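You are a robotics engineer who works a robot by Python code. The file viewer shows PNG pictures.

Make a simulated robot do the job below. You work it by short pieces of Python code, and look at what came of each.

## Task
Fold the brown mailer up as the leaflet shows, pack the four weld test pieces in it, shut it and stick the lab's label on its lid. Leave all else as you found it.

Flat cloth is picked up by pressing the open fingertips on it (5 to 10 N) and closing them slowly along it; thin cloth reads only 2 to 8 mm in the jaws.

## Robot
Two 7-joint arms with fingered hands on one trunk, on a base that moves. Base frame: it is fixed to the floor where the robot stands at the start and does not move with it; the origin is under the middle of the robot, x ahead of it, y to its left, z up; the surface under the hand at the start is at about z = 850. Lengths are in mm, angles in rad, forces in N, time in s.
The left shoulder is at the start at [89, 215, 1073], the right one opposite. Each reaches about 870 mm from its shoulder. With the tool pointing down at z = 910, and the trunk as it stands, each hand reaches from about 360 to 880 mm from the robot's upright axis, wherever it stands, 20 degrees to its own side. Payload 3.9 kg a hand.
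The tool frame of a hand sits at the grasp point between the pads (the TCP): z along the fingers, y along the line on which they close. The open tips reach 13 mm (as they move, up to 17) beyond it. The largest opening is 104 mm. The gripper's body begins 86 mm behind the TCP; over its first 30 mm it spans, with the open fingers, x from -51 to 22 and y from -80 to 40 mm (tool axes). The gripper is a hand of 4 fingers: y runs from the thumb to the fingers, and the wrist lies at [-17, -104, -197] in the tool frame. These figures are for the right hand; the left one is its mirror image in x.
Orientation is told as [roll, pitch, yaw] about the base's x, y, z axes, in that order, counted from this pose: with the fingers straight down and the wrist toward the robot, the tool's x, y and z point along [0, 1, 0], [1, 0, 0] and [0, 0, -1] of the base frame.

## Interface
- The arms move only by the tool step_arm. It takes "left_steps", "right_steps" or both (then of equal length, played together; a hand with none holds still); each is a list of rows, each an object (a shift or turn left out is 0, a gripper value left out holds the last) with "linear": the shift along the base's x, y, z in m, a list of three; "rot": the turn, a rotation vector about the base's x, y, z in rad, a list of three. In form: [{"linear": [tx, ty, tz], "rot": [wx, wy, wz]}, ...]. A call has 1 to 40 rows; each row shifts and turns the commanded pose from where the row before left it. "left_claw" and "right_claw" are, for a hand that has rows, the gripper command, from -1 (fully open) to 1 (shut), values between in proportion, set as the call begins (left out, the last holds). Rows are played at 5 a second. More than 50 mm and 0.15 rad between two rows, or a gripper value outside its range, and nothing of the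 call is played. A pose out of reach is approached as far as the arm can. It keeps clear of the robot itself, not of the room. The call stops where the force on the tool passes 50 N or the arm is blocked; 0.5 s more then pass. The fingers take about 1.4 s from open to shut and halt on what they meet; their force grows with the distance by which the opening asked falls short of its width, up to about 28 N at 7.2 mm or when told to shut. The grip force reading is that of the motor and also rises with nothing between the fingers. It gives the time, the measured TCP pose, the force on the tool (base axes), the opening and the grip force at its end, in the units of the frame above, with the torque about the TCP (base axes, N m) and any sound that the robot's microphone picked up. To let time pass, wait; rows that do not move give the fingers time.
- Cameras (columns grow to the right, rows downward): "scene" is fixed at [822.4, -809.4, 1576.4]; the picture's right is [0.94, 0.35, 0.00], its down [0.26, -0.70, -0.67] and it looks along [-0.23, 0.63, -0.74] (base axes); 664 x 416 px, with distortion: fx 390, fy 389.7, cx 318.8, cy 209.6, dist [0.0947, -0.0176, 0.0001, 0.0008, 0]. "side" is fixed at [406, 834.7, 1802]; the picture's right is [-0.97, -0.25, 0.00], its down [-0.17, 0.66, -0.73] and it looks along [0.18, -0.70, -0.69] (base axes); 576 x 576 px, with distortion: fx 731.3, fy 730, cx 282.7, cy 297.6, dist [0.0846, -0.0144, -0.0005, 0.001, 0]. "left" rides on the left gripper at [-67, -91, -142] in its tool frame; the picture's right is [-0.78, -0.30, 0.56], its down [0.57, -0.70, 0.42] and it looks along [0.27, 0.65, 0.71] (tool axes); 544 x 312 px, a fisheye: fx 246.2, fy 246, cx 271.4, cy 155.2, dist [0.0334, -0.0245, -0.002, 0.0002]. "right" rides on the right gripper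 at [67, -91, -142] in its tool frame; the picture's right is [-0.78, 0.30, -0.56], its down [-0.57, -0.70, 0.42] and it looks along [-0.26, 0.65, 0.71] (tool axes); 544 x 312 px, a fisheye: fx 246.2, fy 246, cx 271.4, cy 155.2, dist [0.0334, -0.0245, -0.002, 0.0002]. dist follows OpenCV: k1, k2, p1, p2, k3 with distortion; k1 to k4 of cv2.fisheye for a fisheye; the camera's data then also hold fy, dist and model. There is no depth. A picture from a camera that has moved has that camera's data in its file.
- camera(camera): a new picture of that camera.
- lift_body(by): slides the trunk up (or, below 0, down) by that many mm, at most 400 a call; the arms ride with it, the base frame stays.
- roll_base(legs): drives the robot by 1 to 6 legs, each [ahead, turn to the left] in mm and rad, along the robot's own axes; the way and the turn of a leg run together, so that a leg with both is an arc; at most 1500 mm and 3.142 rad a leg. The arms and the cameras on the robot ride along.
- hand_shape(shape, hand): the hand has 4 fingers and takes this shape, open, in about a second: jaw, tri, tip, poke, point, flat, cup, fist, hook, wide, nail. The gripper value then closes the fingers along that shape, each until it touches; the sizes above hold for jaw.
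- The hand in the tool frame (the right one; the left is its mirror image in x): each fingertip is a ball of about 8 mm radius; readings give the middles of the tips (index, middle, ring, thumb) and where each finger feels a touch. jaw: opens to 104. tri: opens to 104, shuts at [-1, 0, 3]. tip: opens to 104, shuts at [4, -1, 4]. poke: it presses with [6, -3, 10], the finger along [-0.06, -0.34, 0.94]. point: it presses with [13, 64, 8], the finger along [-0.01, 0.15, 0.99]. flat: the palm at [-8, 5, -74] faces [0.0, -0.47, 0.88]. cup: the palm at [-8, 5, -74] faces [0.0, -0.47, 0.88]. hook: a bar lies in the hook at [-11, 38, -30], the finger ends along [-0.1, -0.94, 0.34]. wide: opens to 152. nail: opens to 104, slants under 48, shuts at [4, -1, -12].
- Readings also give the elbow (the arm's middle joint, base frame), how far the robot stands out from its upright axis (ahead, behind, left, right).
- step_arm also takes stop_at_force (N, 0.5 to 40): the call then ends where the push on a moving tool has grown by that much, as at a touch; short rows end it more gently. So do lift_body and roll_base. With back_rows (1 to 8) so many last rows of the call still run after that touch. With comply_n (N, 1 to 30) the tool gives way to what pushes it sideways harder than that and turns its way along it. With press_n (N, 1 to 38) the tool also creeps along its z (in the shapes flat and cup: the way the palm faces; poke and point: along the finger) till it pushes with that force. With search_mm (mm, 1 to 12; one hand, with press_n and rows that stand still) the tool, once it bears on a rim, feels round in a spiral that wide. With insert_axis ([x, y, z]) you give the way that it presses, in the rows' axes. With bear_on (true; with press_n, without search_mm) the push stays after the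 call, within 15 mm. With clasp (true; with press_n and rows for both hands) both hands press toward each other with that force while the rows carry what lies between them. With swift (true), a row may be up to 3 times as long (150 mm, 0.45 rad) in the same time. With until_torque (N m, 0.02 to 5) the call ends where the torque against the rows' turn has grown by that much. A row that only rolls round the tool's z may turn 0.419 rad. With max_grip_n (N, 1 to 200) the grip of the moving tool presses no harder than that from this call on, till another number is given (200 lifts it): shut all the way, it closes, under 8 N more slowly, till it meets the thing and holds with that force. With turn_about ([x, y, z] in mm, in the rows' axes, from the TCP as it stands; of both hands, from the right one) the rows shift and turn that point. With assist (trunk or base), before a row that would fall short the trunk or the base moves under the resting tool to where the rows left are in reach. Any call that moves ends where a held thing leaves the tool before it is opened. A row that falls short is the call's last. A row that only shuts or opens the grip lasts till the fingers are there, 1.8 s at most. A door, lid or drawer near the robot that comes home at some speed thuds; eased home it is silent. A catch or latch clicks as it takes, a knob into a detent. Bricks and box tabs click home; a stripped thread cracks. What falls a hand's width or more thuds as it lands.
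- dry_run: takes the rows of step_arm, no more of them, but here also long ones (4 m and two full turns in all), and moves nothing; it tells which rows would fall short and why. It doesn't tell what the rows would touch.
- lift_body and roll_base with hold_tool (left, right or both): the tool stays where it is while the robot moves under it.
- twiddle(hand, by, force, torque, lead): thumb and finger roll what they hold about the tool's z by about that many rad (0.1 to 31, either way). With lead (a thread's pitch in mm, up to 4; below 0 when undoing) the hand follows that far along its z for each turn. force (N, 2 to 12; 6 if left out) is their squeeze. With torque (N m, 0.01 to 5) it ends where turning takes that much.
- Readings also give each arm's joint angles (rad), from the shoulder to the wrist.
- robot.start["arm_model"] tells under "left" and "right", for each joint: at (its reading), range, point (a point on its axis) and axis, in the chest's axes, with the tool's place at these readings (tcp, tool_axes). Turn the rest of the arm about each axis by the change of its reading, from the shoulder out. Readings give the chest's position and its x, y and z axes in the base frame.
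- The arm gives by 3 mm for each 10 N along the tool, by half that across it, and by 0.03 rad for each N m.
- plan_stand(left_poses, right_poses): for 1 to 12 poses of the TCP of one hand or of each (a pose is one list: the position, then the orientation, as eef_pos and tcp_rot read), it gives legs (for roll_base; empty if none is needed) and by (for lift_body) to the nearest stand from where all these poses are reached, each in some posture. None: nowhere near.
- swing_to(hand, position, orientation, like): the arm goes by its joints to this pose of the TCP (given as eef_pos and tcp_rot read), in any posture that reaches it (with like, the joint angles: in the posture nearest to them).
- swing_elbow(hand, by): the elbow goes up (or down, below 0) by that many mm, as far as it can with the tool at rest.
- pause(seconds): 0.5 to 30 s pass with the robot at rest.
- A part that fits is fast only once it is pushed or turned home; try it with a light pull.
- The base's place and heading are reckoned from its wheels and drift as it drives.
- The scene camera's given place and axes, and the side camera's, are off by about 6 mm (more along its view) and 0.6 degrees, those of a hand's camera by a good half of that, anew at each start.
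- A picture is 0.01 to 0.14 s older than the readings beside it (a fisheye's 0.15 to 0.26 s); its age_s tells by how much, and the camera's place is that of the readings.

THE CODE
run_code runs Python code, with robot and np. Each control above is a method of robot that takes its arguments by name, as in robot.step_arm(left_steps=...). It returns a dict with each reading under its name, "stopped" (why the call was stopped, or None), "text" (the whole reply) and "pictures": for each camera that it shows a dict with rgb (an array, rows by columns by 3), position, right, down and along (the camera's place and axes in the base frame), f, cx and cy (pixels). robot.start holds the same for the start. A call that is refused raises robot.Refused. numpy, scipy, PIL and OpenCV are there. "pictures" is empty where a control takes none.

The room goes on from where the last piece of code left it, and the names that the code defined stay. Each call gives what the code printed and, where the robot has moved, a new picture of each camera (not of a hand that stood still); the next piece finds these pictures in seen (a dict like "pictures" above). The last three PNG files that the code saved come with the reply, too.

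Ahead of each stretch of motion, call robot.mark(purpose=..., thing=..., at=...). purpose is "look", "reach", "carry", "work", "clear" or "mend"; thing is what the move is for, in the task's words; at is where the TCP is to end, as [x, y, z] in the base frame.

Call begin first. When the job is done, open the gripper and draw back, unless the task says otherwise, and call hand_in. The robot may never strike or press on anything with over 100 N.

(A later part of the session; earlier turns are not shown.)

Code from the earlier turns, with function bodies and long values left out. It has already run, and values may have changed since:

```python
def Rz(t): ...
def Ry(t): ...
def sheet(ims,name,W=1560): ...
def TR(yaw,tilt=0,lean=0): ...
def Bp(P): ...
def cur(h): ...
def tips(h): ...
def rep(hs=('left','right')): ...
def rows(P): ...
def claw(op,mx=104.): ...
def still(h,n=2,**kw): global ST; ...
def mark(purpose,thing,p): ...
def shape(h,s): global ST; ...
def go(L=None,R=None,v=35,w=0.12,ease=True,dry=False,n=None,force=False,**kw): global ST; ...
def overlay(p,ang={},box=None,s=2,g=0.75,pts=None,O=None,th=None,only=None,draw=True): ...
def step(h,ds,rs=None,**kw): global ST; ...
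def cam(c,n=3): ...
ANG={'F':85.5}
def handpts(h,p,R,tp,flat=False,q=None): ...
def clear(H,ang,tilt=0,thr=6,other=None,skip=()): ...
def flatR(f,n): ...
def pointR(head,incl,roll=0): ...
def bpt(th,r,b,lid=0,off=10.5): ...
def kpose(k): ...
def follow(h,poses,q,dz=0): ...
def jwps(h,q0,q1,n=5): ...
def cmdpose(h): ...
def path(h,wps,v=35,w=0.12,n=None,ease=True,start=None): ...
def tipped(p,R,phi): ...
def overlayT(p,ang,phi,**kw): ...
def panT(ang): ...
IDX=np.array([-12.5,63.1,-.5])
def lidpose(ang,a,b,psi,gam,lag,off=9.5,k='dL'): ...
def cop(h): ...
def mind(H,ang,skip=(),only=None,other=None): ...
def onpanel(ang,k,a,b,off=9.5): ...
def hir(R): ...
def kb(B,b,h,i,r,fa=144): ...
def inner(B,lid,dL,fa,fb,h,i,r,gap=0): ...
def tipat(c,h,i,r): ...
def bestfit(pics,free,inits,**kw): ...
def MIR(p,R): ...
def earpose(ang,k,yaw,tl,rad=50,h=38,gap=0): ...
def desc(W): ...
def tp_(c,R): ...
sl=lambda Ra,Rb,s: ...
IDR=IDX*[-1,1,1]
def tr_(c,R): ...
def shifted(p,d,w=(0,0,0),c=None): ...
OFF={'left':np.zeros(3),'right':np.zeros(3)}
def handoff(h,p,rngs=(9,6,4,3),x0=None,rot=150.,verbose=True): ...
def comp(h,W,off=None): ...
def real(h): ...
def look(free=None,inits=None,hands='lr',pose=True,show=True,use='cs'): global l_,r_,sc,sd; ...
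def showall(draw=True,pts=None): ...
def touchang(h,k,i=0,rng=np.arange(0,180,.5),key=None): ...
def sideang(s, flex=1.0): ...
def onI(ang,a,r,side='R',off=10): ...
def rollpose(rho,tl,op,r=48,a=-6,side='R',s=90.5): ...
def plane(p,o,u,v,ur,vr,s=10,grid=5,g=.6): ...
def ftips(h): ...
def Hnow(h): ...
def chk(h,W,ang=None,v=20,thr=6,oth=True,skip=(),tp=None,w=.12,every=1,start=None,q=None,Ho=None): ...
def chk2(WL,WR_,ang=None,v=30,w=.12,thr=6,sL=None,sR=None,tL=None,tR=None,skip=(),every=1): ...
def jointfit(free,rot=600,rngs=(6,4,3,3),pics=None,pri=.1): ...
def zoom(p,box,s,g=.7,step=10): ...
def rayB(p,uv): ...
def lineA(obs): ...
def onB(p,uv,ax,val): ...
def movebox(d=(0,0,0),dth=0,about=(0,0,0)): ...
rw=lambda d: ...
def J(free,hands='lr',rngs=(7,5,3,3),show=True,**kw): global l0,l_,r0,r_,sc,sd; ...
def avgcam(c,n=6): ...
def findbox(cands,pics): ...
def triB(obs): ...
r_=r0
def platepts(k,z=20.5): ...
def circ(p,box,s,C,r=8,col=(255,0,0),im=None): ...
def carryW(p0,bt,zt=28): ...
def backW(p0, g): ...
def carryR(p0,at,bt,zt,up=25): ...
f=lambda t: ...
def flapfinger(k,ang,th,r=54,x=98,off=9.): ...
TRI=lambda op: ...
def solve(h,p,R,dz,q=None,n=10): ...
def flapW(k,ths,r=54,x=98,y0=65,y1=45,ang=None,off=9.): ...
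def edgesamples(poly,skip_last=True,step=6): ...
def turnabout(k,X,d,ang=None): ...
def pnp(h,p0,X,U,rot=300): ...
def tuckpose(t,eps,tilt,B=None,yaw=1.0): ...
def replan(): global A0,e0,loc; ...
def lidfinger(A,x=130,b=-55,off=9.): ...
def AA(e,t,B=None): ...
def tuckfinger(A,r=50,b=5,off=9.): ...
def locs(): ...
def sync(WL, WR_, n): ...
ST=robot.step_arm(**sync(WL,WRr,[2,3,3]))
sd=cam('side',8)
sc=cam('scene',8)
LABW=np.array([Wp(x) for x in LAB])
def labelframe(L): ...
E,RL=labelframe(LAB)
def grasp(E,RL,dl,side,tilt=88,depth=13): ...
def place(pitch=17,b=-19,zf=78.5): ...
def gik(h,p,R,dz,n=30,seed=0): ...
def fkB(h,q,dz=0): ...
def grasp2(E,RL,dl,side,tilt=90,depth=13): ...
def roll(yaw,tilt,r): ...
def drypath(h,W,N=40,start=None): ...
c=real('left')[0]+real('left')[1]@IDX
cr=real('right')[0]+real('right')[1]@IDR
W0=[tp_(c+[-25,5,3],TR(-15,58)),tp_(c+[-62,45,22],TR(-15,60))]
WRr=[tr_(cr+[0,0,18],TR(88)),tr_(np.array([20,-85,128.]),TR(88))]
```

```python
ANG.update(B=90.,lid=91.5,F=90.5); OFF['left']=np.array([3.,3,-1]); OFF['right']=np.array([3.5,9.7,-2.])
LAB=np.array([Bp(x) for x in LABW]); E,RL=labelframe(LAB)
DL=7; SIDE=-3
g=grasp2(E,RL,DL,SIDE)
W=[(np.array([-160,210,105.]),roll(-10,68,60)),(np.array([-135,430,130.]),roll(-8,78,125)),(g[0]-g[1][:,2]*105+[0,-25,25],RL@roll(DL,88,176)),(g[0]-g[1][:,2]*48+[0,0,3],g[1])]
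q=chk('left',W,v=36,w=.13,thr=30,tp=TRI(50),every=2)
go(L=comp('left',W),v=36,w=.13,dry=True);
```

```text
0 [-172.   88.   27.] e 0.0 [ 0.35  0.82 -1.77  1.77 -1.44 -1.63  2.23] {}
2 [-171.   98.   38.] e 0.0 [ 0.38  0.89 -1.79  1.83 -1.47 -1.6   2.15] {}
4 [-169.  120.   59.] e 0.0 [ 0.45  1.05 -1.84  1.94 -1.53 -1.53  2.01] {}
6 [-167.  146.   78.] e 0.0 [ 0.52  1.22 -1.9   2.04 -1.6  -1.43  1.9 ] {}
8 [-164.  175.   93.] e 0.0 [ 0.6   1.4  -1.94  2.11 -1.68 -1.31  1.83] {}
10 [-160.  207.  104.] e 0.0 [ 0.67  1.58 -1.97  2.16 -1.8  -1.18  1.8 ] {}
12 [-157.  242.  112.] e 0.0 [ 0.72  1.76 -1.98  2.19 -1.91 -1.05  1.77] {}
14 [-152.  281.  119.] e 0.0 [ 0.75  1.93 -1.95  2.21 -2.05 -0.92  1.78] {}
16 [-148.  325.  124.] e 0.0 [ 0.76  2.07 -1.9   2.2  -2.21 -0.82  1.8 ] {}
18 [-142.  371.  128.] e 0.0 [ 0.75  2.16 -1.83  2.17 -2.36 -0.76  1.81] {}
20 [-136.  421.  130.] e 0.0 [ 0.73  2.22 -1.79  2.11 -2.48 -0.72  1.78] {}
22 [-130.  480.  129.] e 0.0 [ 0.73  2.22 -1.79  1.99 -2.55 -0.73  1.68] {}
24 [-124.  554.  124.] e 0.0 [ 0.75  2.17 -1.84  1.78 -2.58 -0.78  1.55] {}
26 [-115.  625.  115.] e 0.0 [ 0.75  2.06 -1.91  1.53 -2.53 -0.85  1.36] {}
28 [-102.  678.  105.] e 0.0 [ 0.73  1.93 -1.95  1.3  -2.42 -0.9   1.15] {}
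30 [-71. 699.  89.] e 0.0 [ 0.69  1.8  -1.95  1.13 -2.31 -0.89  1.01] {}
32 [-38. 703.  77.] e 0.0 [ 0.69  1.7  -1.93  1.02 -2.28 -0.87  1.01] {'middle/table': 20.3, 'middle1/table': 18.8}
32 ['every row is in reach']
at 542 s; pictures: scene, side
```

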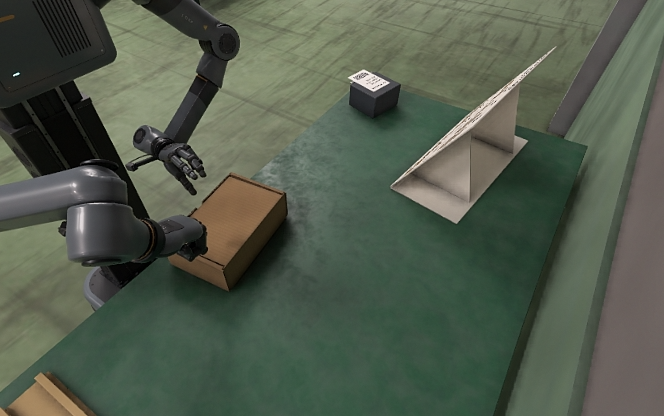

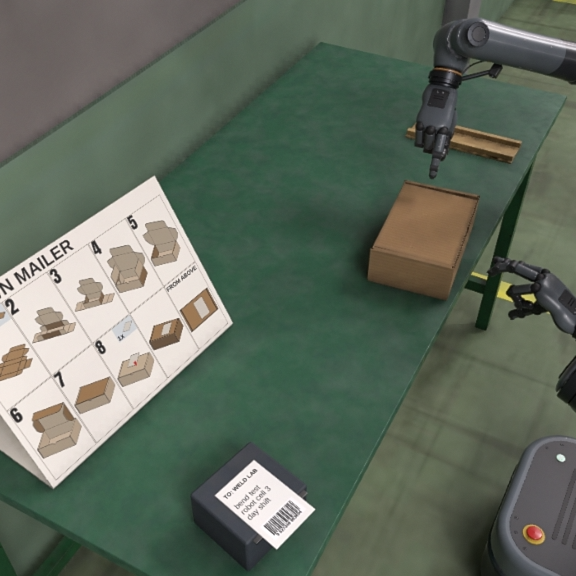

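```python
mark('reach',"lab's label",g[0])
go(L=comp('left',W),v=36,w=.13,left_claw=claw(30))
rep(['left'])
l0=cam('left',4); sd=cam('side',6); sc=cam('scene',6)
T=tips('left')[[0,1,3]]
sheet([circ(l0,(150,60,450,312),4,T,im=overlay(l0,ANG,(150,60,450,312),s=4,pts=LAB,draw=False))],'a.png')
sheet([circ(sd,(220,440,400,576),5,T),circ(sc,(310,40,410,125),6.5,T)],'b.png')
```

```text
t 548.7 stopped: None
left p [-42.79 702.67  79.3 ] rpy [  33.29   89.67 -160.82] F [ 0.26 -0.47  0.4 ] open 29.6 grip 0.1 q [0.76, 1.72, -2.01, 1.04, -2.28, -0.88, 1.01] elb [-338.34  542.86  451.2 ]
   tips [[-37.6, 710.7, 56.5], [-42.5, 690.8, 56.7], [-102.3, 686.9, 86.8], [-40.5, 702.0, 103.6]]
  > left joints allow a turn about the tool's z of: [2.269, -0.698]
at 549 s; pictures: scene, left, side, a.png, b.png
```

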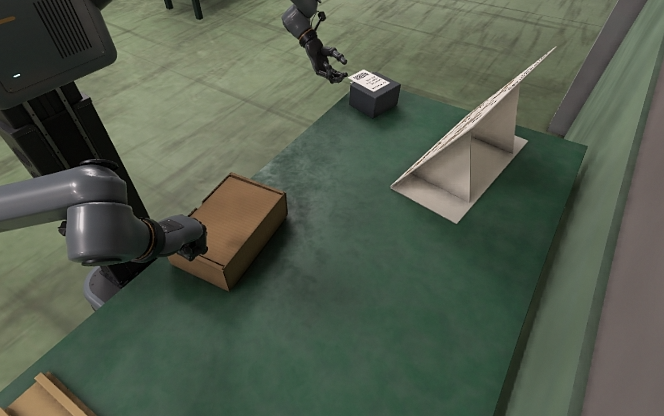

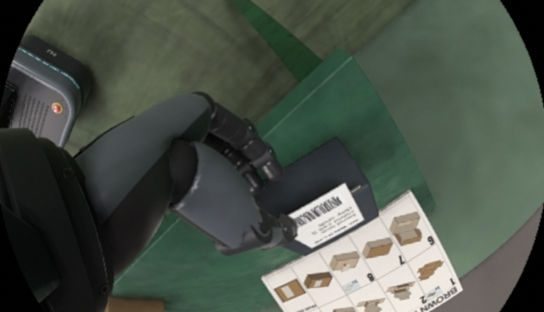

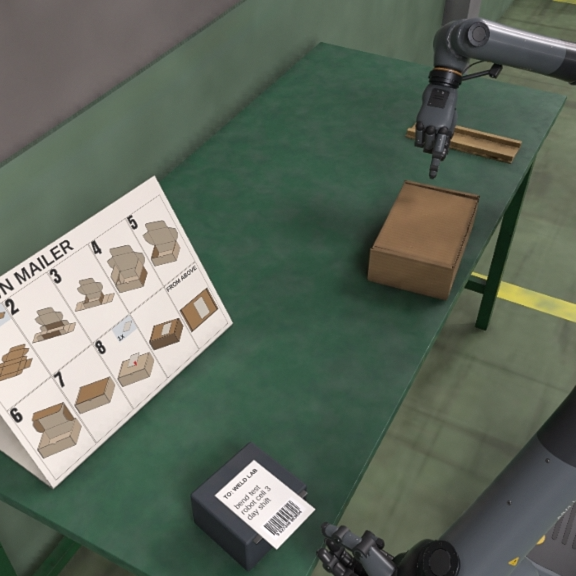

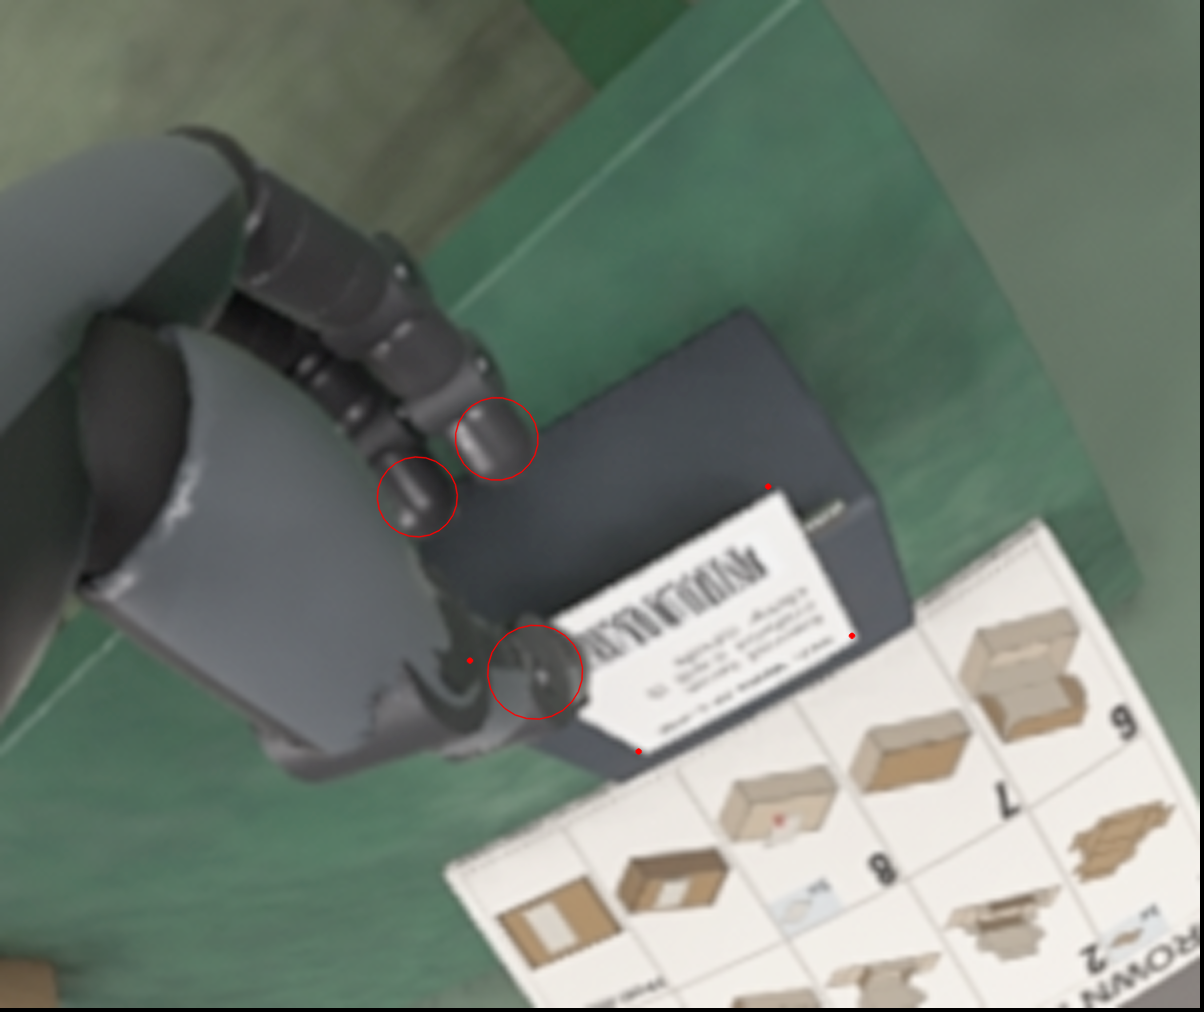

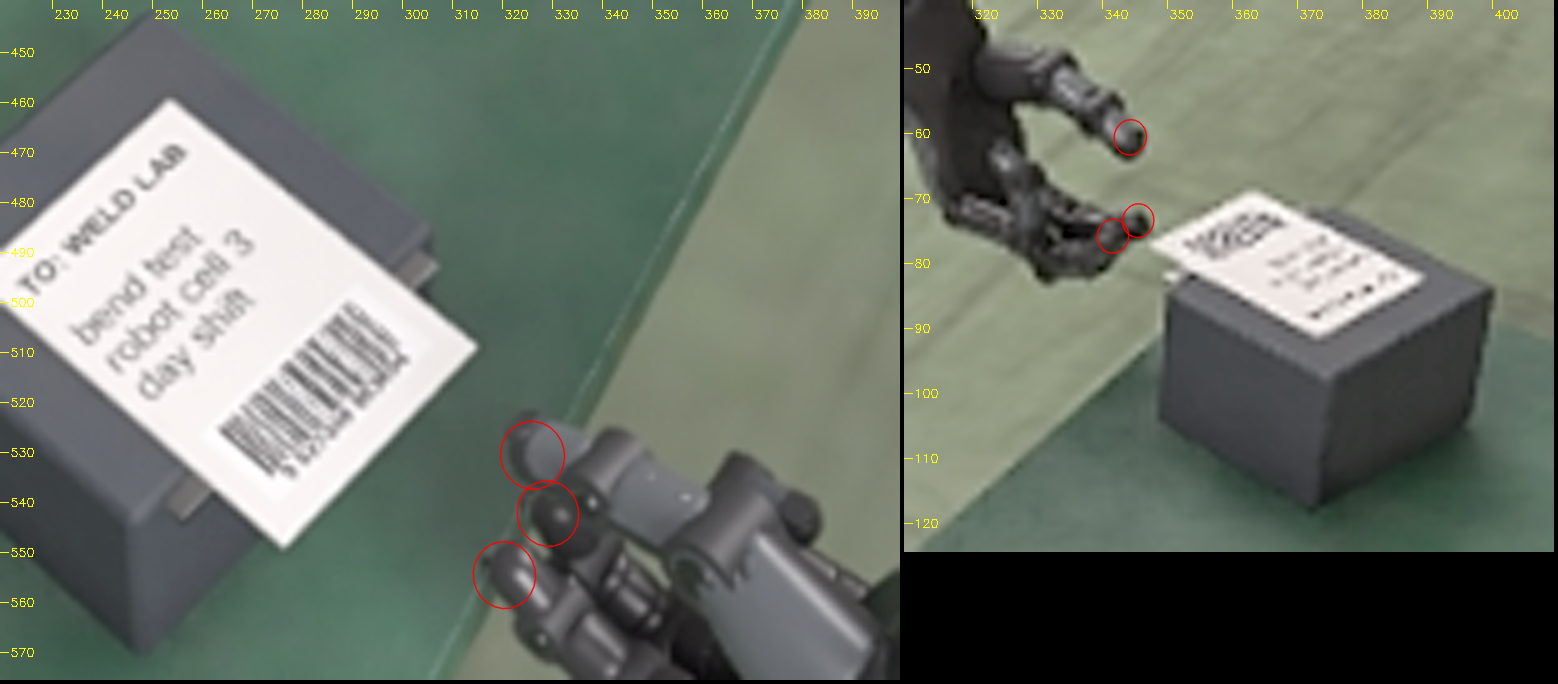

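```python
OFF['left']=np.array([-.5,-1.5,0.])
g=grasp2(E,RL,DL,SIDE,depth=14)
go(L=comp('left',[(g[0]-g[1][:,2]*18,g[1]),g]),v=10,stop_at_force=2.5)
rep(['left']); print(g[0])
l0=cam('left',4); sd=cam('side',6); sc=cam('scene',6)
T=tips('left')[[0,1,3]]
sheet([circ(l0,(220,130,380,290),5,T,im=overlay(l0,ANG,(220,130,380,290),s=5,pts=LAB,draw=False)),circ(sd,(220,440,370,576),5,T),circ(sc,(320,40,410,125),8,T)],'a.png')
```

```text
t 551.6 stopped: None
left p [ 10.4  691.92  74.  ] rpy [-74.94  89.9   91.17] F [-0.11  0.09  0.6 ] open 29.6 grip 0.0 q [0.82, 1.62, -1.99, 0.95, -2.33, -0.81, 1.09] elb [-314.49  533.97  433.7 ]
   tips [[15.7, 700.0, 51.2], [10.9, 680.1, 51.4], [-49.1, 675.9, 81.1], [12.6, 691.1, 98.3]]
  > left joints allow a turn about the tool's z of: [2.094, -0.524]
[  9.48 691.45  74.11]
at 552 s; pictures: scene, left, side, a.png
```

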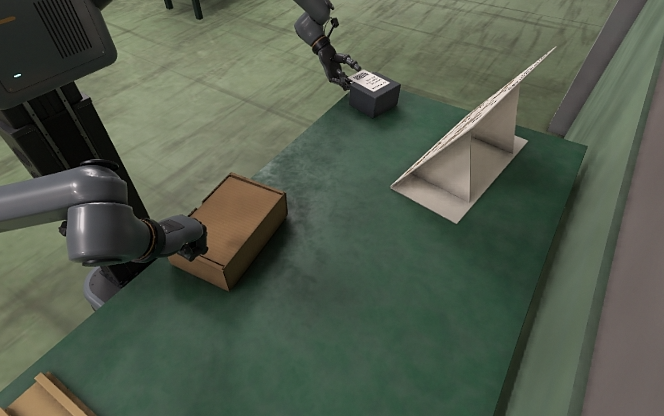

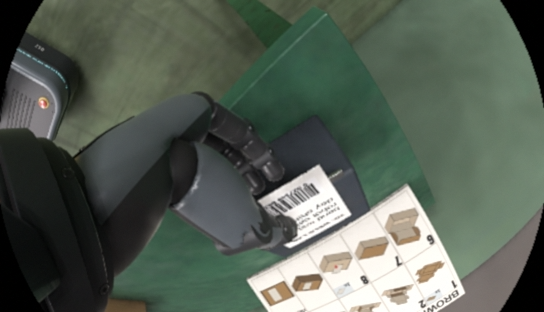

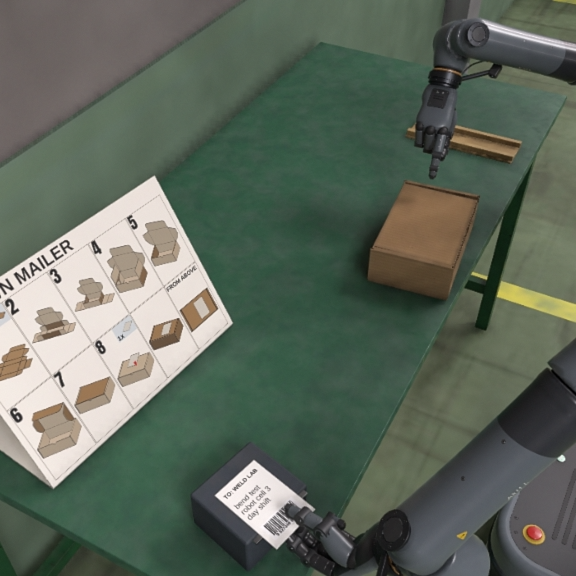

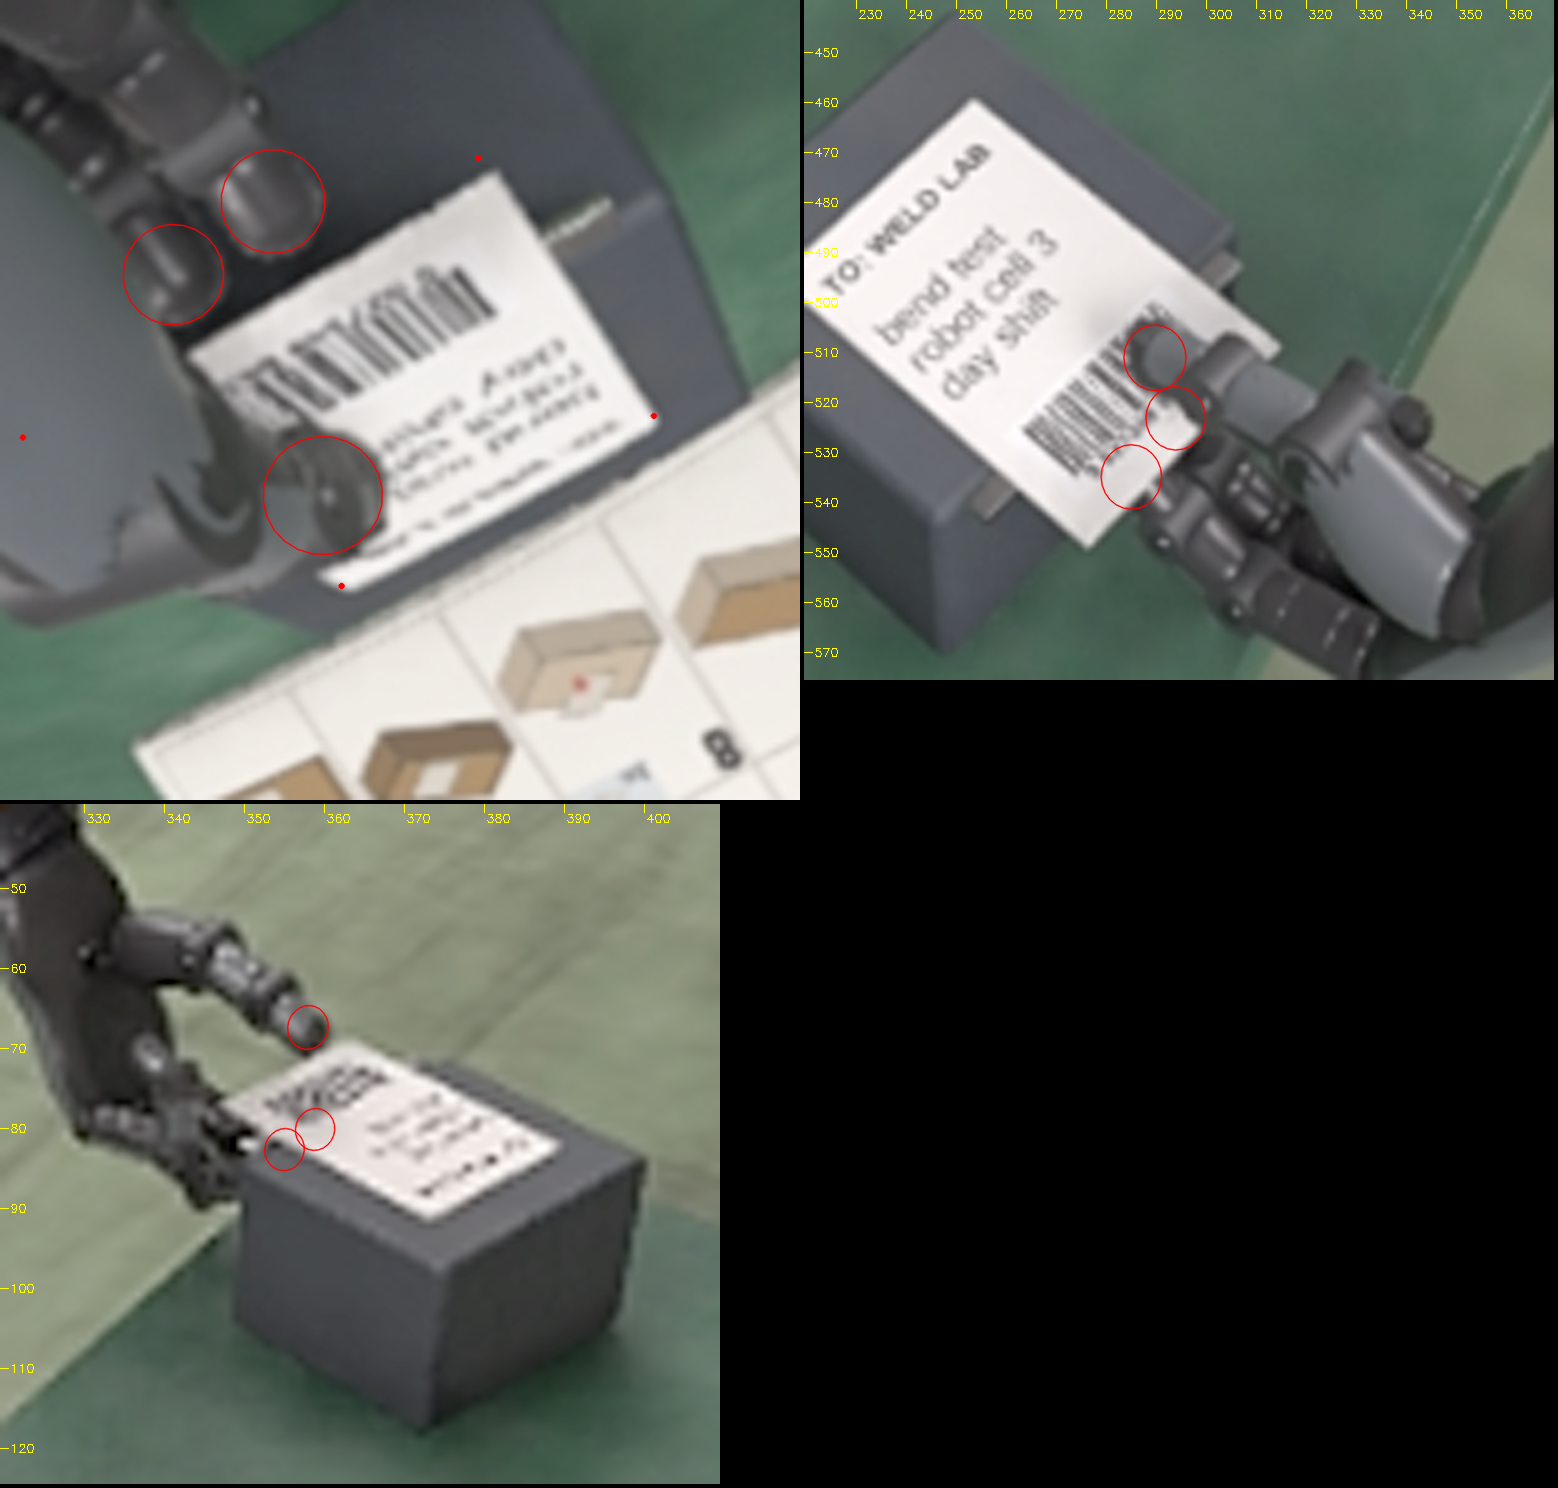

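```python
U=np.array([(220+660/5,130+422/5),(220+350/5,130+592/5),(220+498/5,130+170/5)])-0.4
x=pnp('left',l0,LAB[[0,1,3]],U,rot=400)
for u in [(220+188/5,130+353/5),(220+498/5,130+170/5)]: print((onB(shifted(l0,x[:3]),np.array(u),2,74.2)-E)@RL)
print((tips('left')[[0,1,3]]+x[:3]-E)@RL)
```

```text
[-2.6 -0.1 -1.5] [-0.   -0.01  0.03] [[0.6, 0.0], [0.3, -0.1], [-0.5, 0.1]]
[ -0.62 -10.58   0.09]
[-0.43 38.39  0.09]
[[ 10.89   5.75 -24.4 ]
 [ 13.46 -14.58 -24.23]
 [ 11.15  -3.67  22.69]]
at 552 s; pictures: none, as the robot has not moved
```

```python
OFF['left']=np.array([-2,-.8,-1.])
mark('work',"lab's label",cur('left')[0])
d=RL@np.array([1.,0,.6])
step('left',[d,d],left_claw=1.0,max_grip_n=15)
still('left',1,left_claw=1.0)
rep(['left'])
l0=cam('left',4); sd=cam('side',6); sc=cam('scene',6)
T=tips('left')[[0,1,3]]
sheet([zoom(l0,(220,130,380,290),5),zoom(sd,(200,440,350,576),5),zoom(sc,(320,40,410,125),8)],'a.png')
```

```text
t 553.2 stopped: None
left p [ 11.01 691.89  75.3 ] rpy [-85.83  89.9   80.34] F [ 0.52 -0.14  0.9 ] open 0.1 grip 14.9 q [0.83, 1.62, -1.99, 0.96, -2.34, -0.81, 1.09] elb [-316.02  531.67  439.  ]
   tips [[17.0, 698.1, 68.5], [11.3, 680.5, 69.4], [-48.5, 675.8, 82.4], [13.9, 691.1, 82.4]]
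  > left_mean force: [-0.43, 0.25, 0.25]
  > left_touch: [[-7.4, -0.1, 4.0], [11.5, 0.0, 5.1], -, [0.2, -0.7, 2.5]]
  > right_mean force: [0.15, -0.13, -0.01]
  > left joints allow a turn about the tool's z of: [2.094, -0.524]
at 553 s; pictures: scene, left, side, a.png
```

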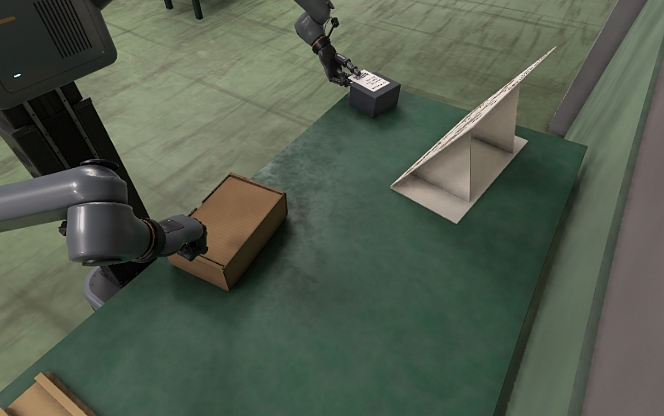

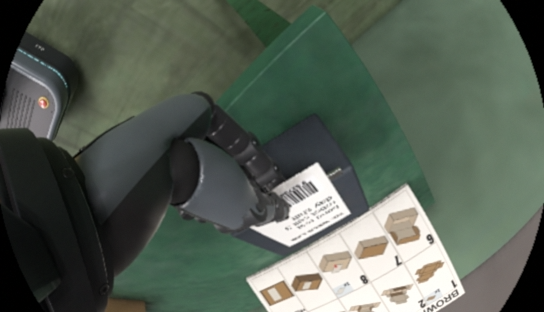

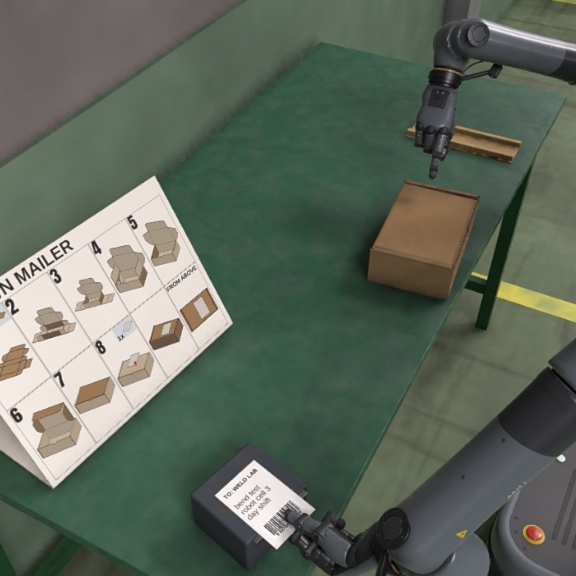

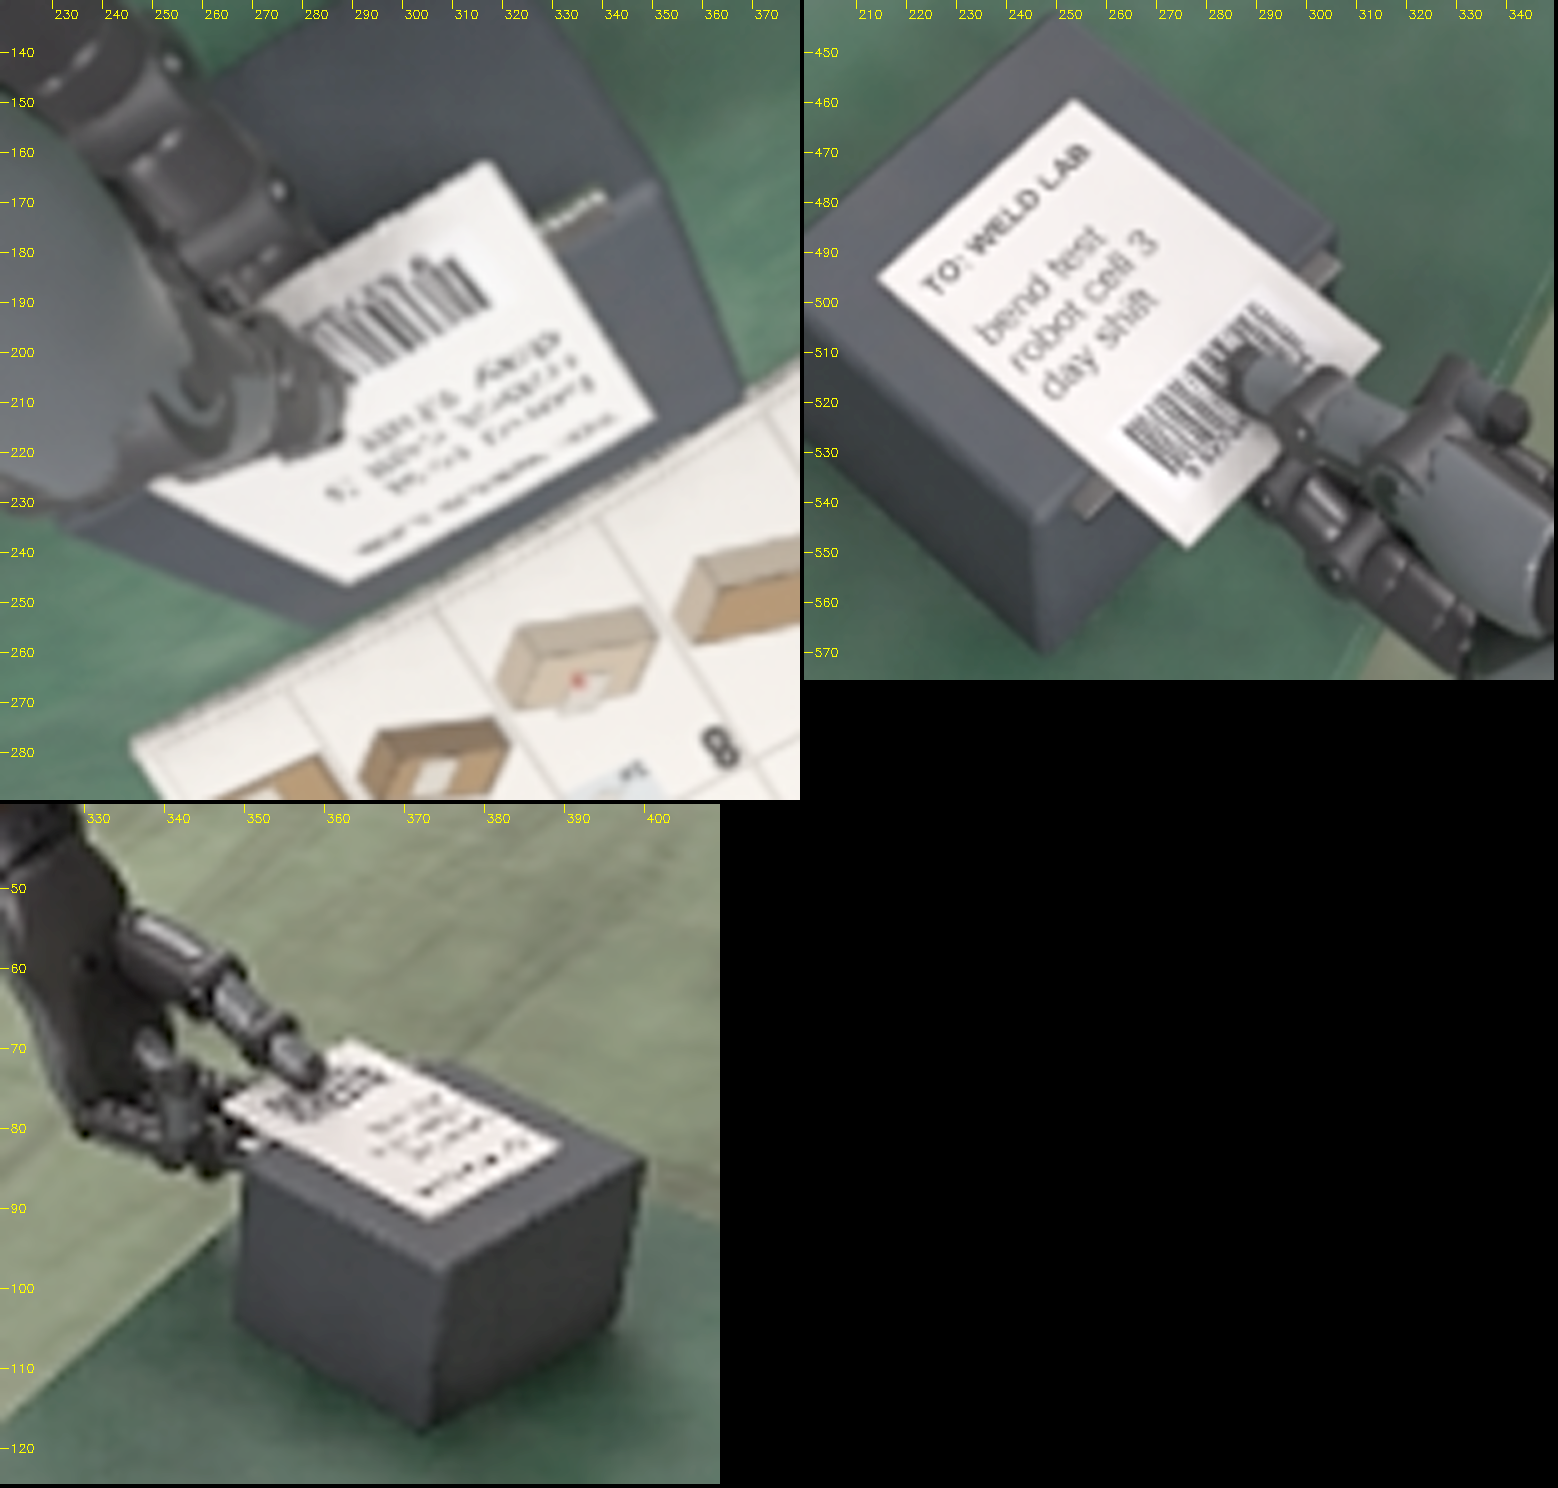

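```python
mark('carry',"lab's label",grasp2(*place(22),DL,SIDE)[0])
p,R=cur('left'); Rp=lambda d:RL@Ry(np.radians(d))@RL.T@R
go(L=[(p+RL@np.array([1,0,12]),Rp(5)),(p+RL@np.array([2.5,0,26]),Rp(10))],v=5,stop_at_force=6)
rep(['left'])
l0=cam('left',4); sd=cam('side',6); sc=cam('scene',6)
sheet([zoom(l0,(220,130,380,290),5),zoom(sd,(190,426,340,576),5),zoom(sc,(320,40,410,125),8)],'a.png')
```

```text
t 554.5 stopped: stopped in row 4 (left hand): the force on the tool changed by as much as was asked; the commanded pose now lies on the row's line, as far along as the tool got
left p [ 11.21 690.2   77.4 ] rpy [ -9.17  86.92 156.6 ] F [-1.03  0.98 -3.8 ] open 0.1 grip 15.1 q [0.9, 1.66, -2.02, 1.0, -2.44, -0.75, 1.15] elb [-315.6   534.04  447.2 ]
   tips [[16.9, 696.5, 70.4], [13.3, 678.2, 70.1], [-58.1, 676.2, 86.4], [14.9, 688.4, 82.3]]
  > left_touch: [[-7.6, 1.8, 2.8], [10.5, 2.5, 6.9], -, [0.3, 0.9, 3.2]]
  > left joints allow a turn about the tool's z of: [0.524, -0.524]
  > stopped in row 4 (left hand): the force on the tool changed by as much as was asked; the commanded pose now lies on the row's line, as far along as the tool got
at 555 s; pictures: scene, left, side, a.png
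```

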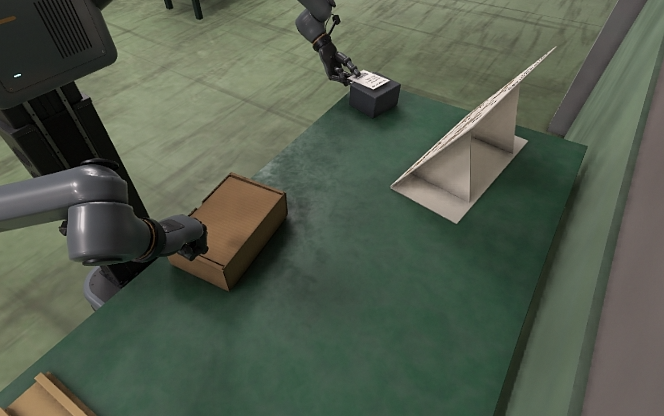

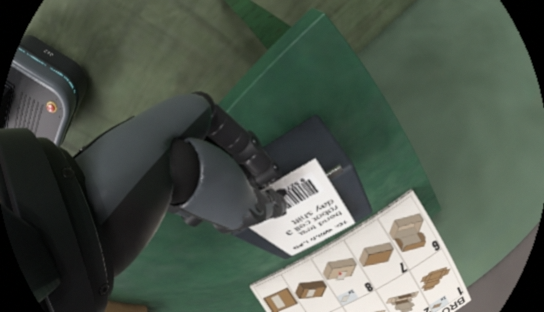

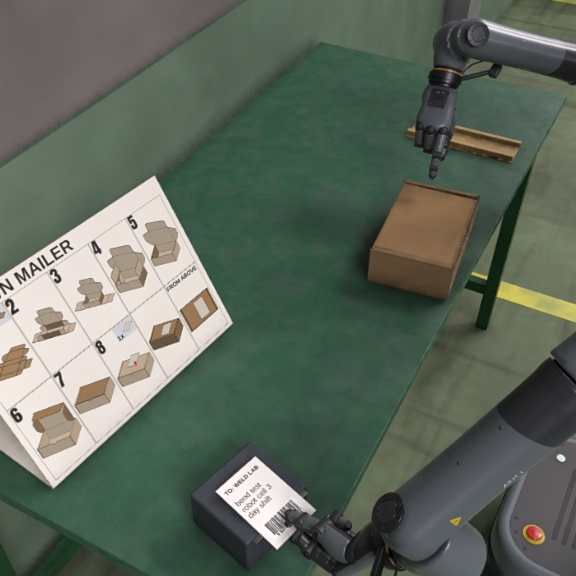

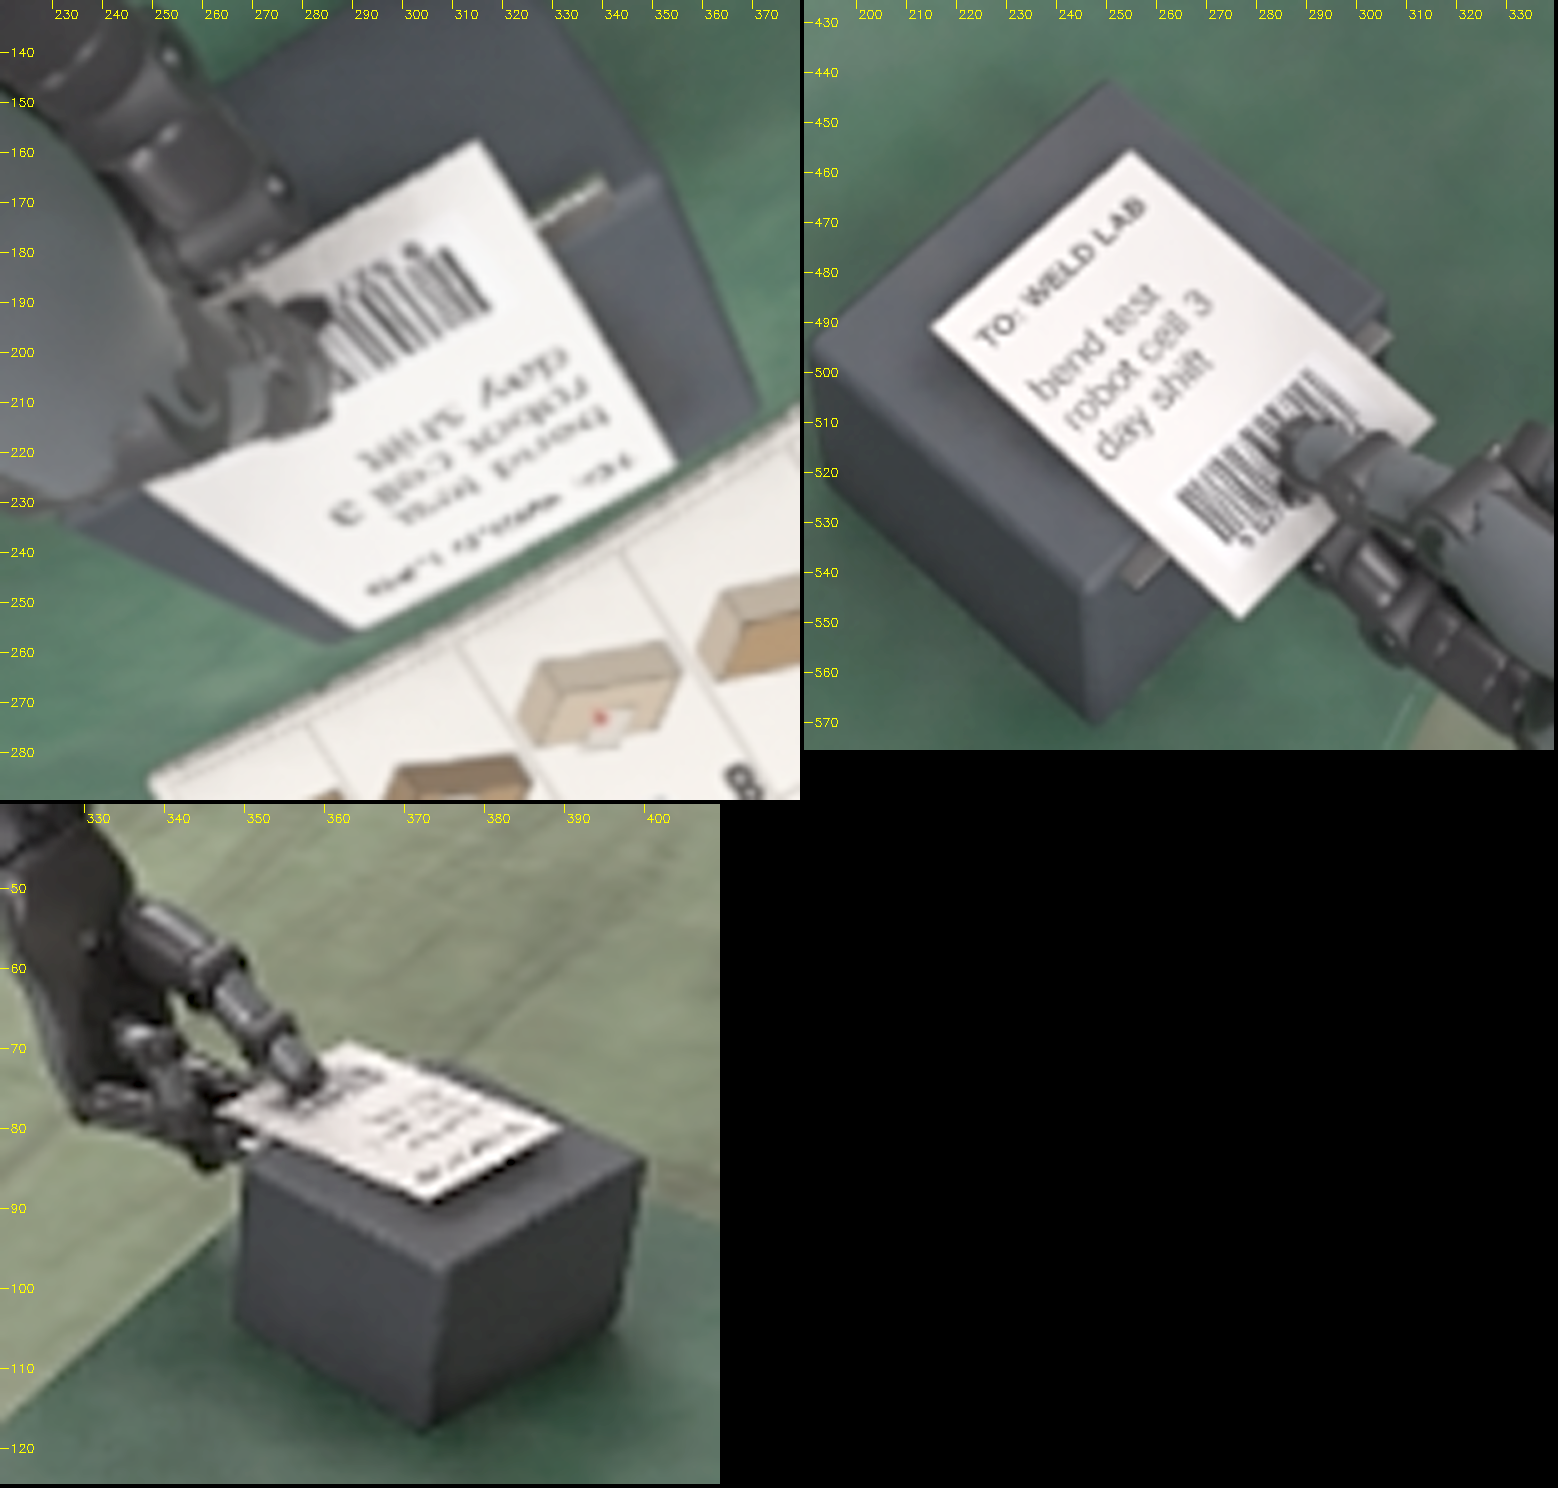

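```python
p,R=cur('left'); u=RL[:,0]
step('left',[-u*3+[0,0,-.7],-u*4,-u*5+[0,0,1],-u*4+[0,0,5],-u*2+[0,0,10],[0,0,10]],stop_at_force=6)
rep(['left'])
l0=cam('left',4); sd=cam('side',6); sc=cam('scene',6)
sheet([zoom(l0,(220,130,380,290),5),zoom(sd,(190,426,340,576),5),zoom(sc,(310,35,410,125),8)],'a.png')
```

```text
t 556.6 stopped: None
left p [ -4.47 699.88 103.4 ] rpy [ -9.91  87.03 156.54] F [ 0.72  0.69 -0.3 ] open 0.1 grip 14.9 q [0.95, 1.76, -2.02, 1.1, -2.51, -0.74, 1.18] elb [-337.66  538.1   473.1 ]
   tips [[1.1, 706.2, 96.5], [-3.3, 688.5, 98.3], [-72.7, 685.8, 111.8], [-0.7, 698.1, 108.3]]
  > left_touch: [[-7.4, 2.8, 3.6], [10.9, 0.4, 4.3], -, [1.3, 1.1, 2.8]]
  > left joints allow a turn about the tool's z of: [0.349, -0.698]
at 557 s; pictures: scene, left, side, a.png
```

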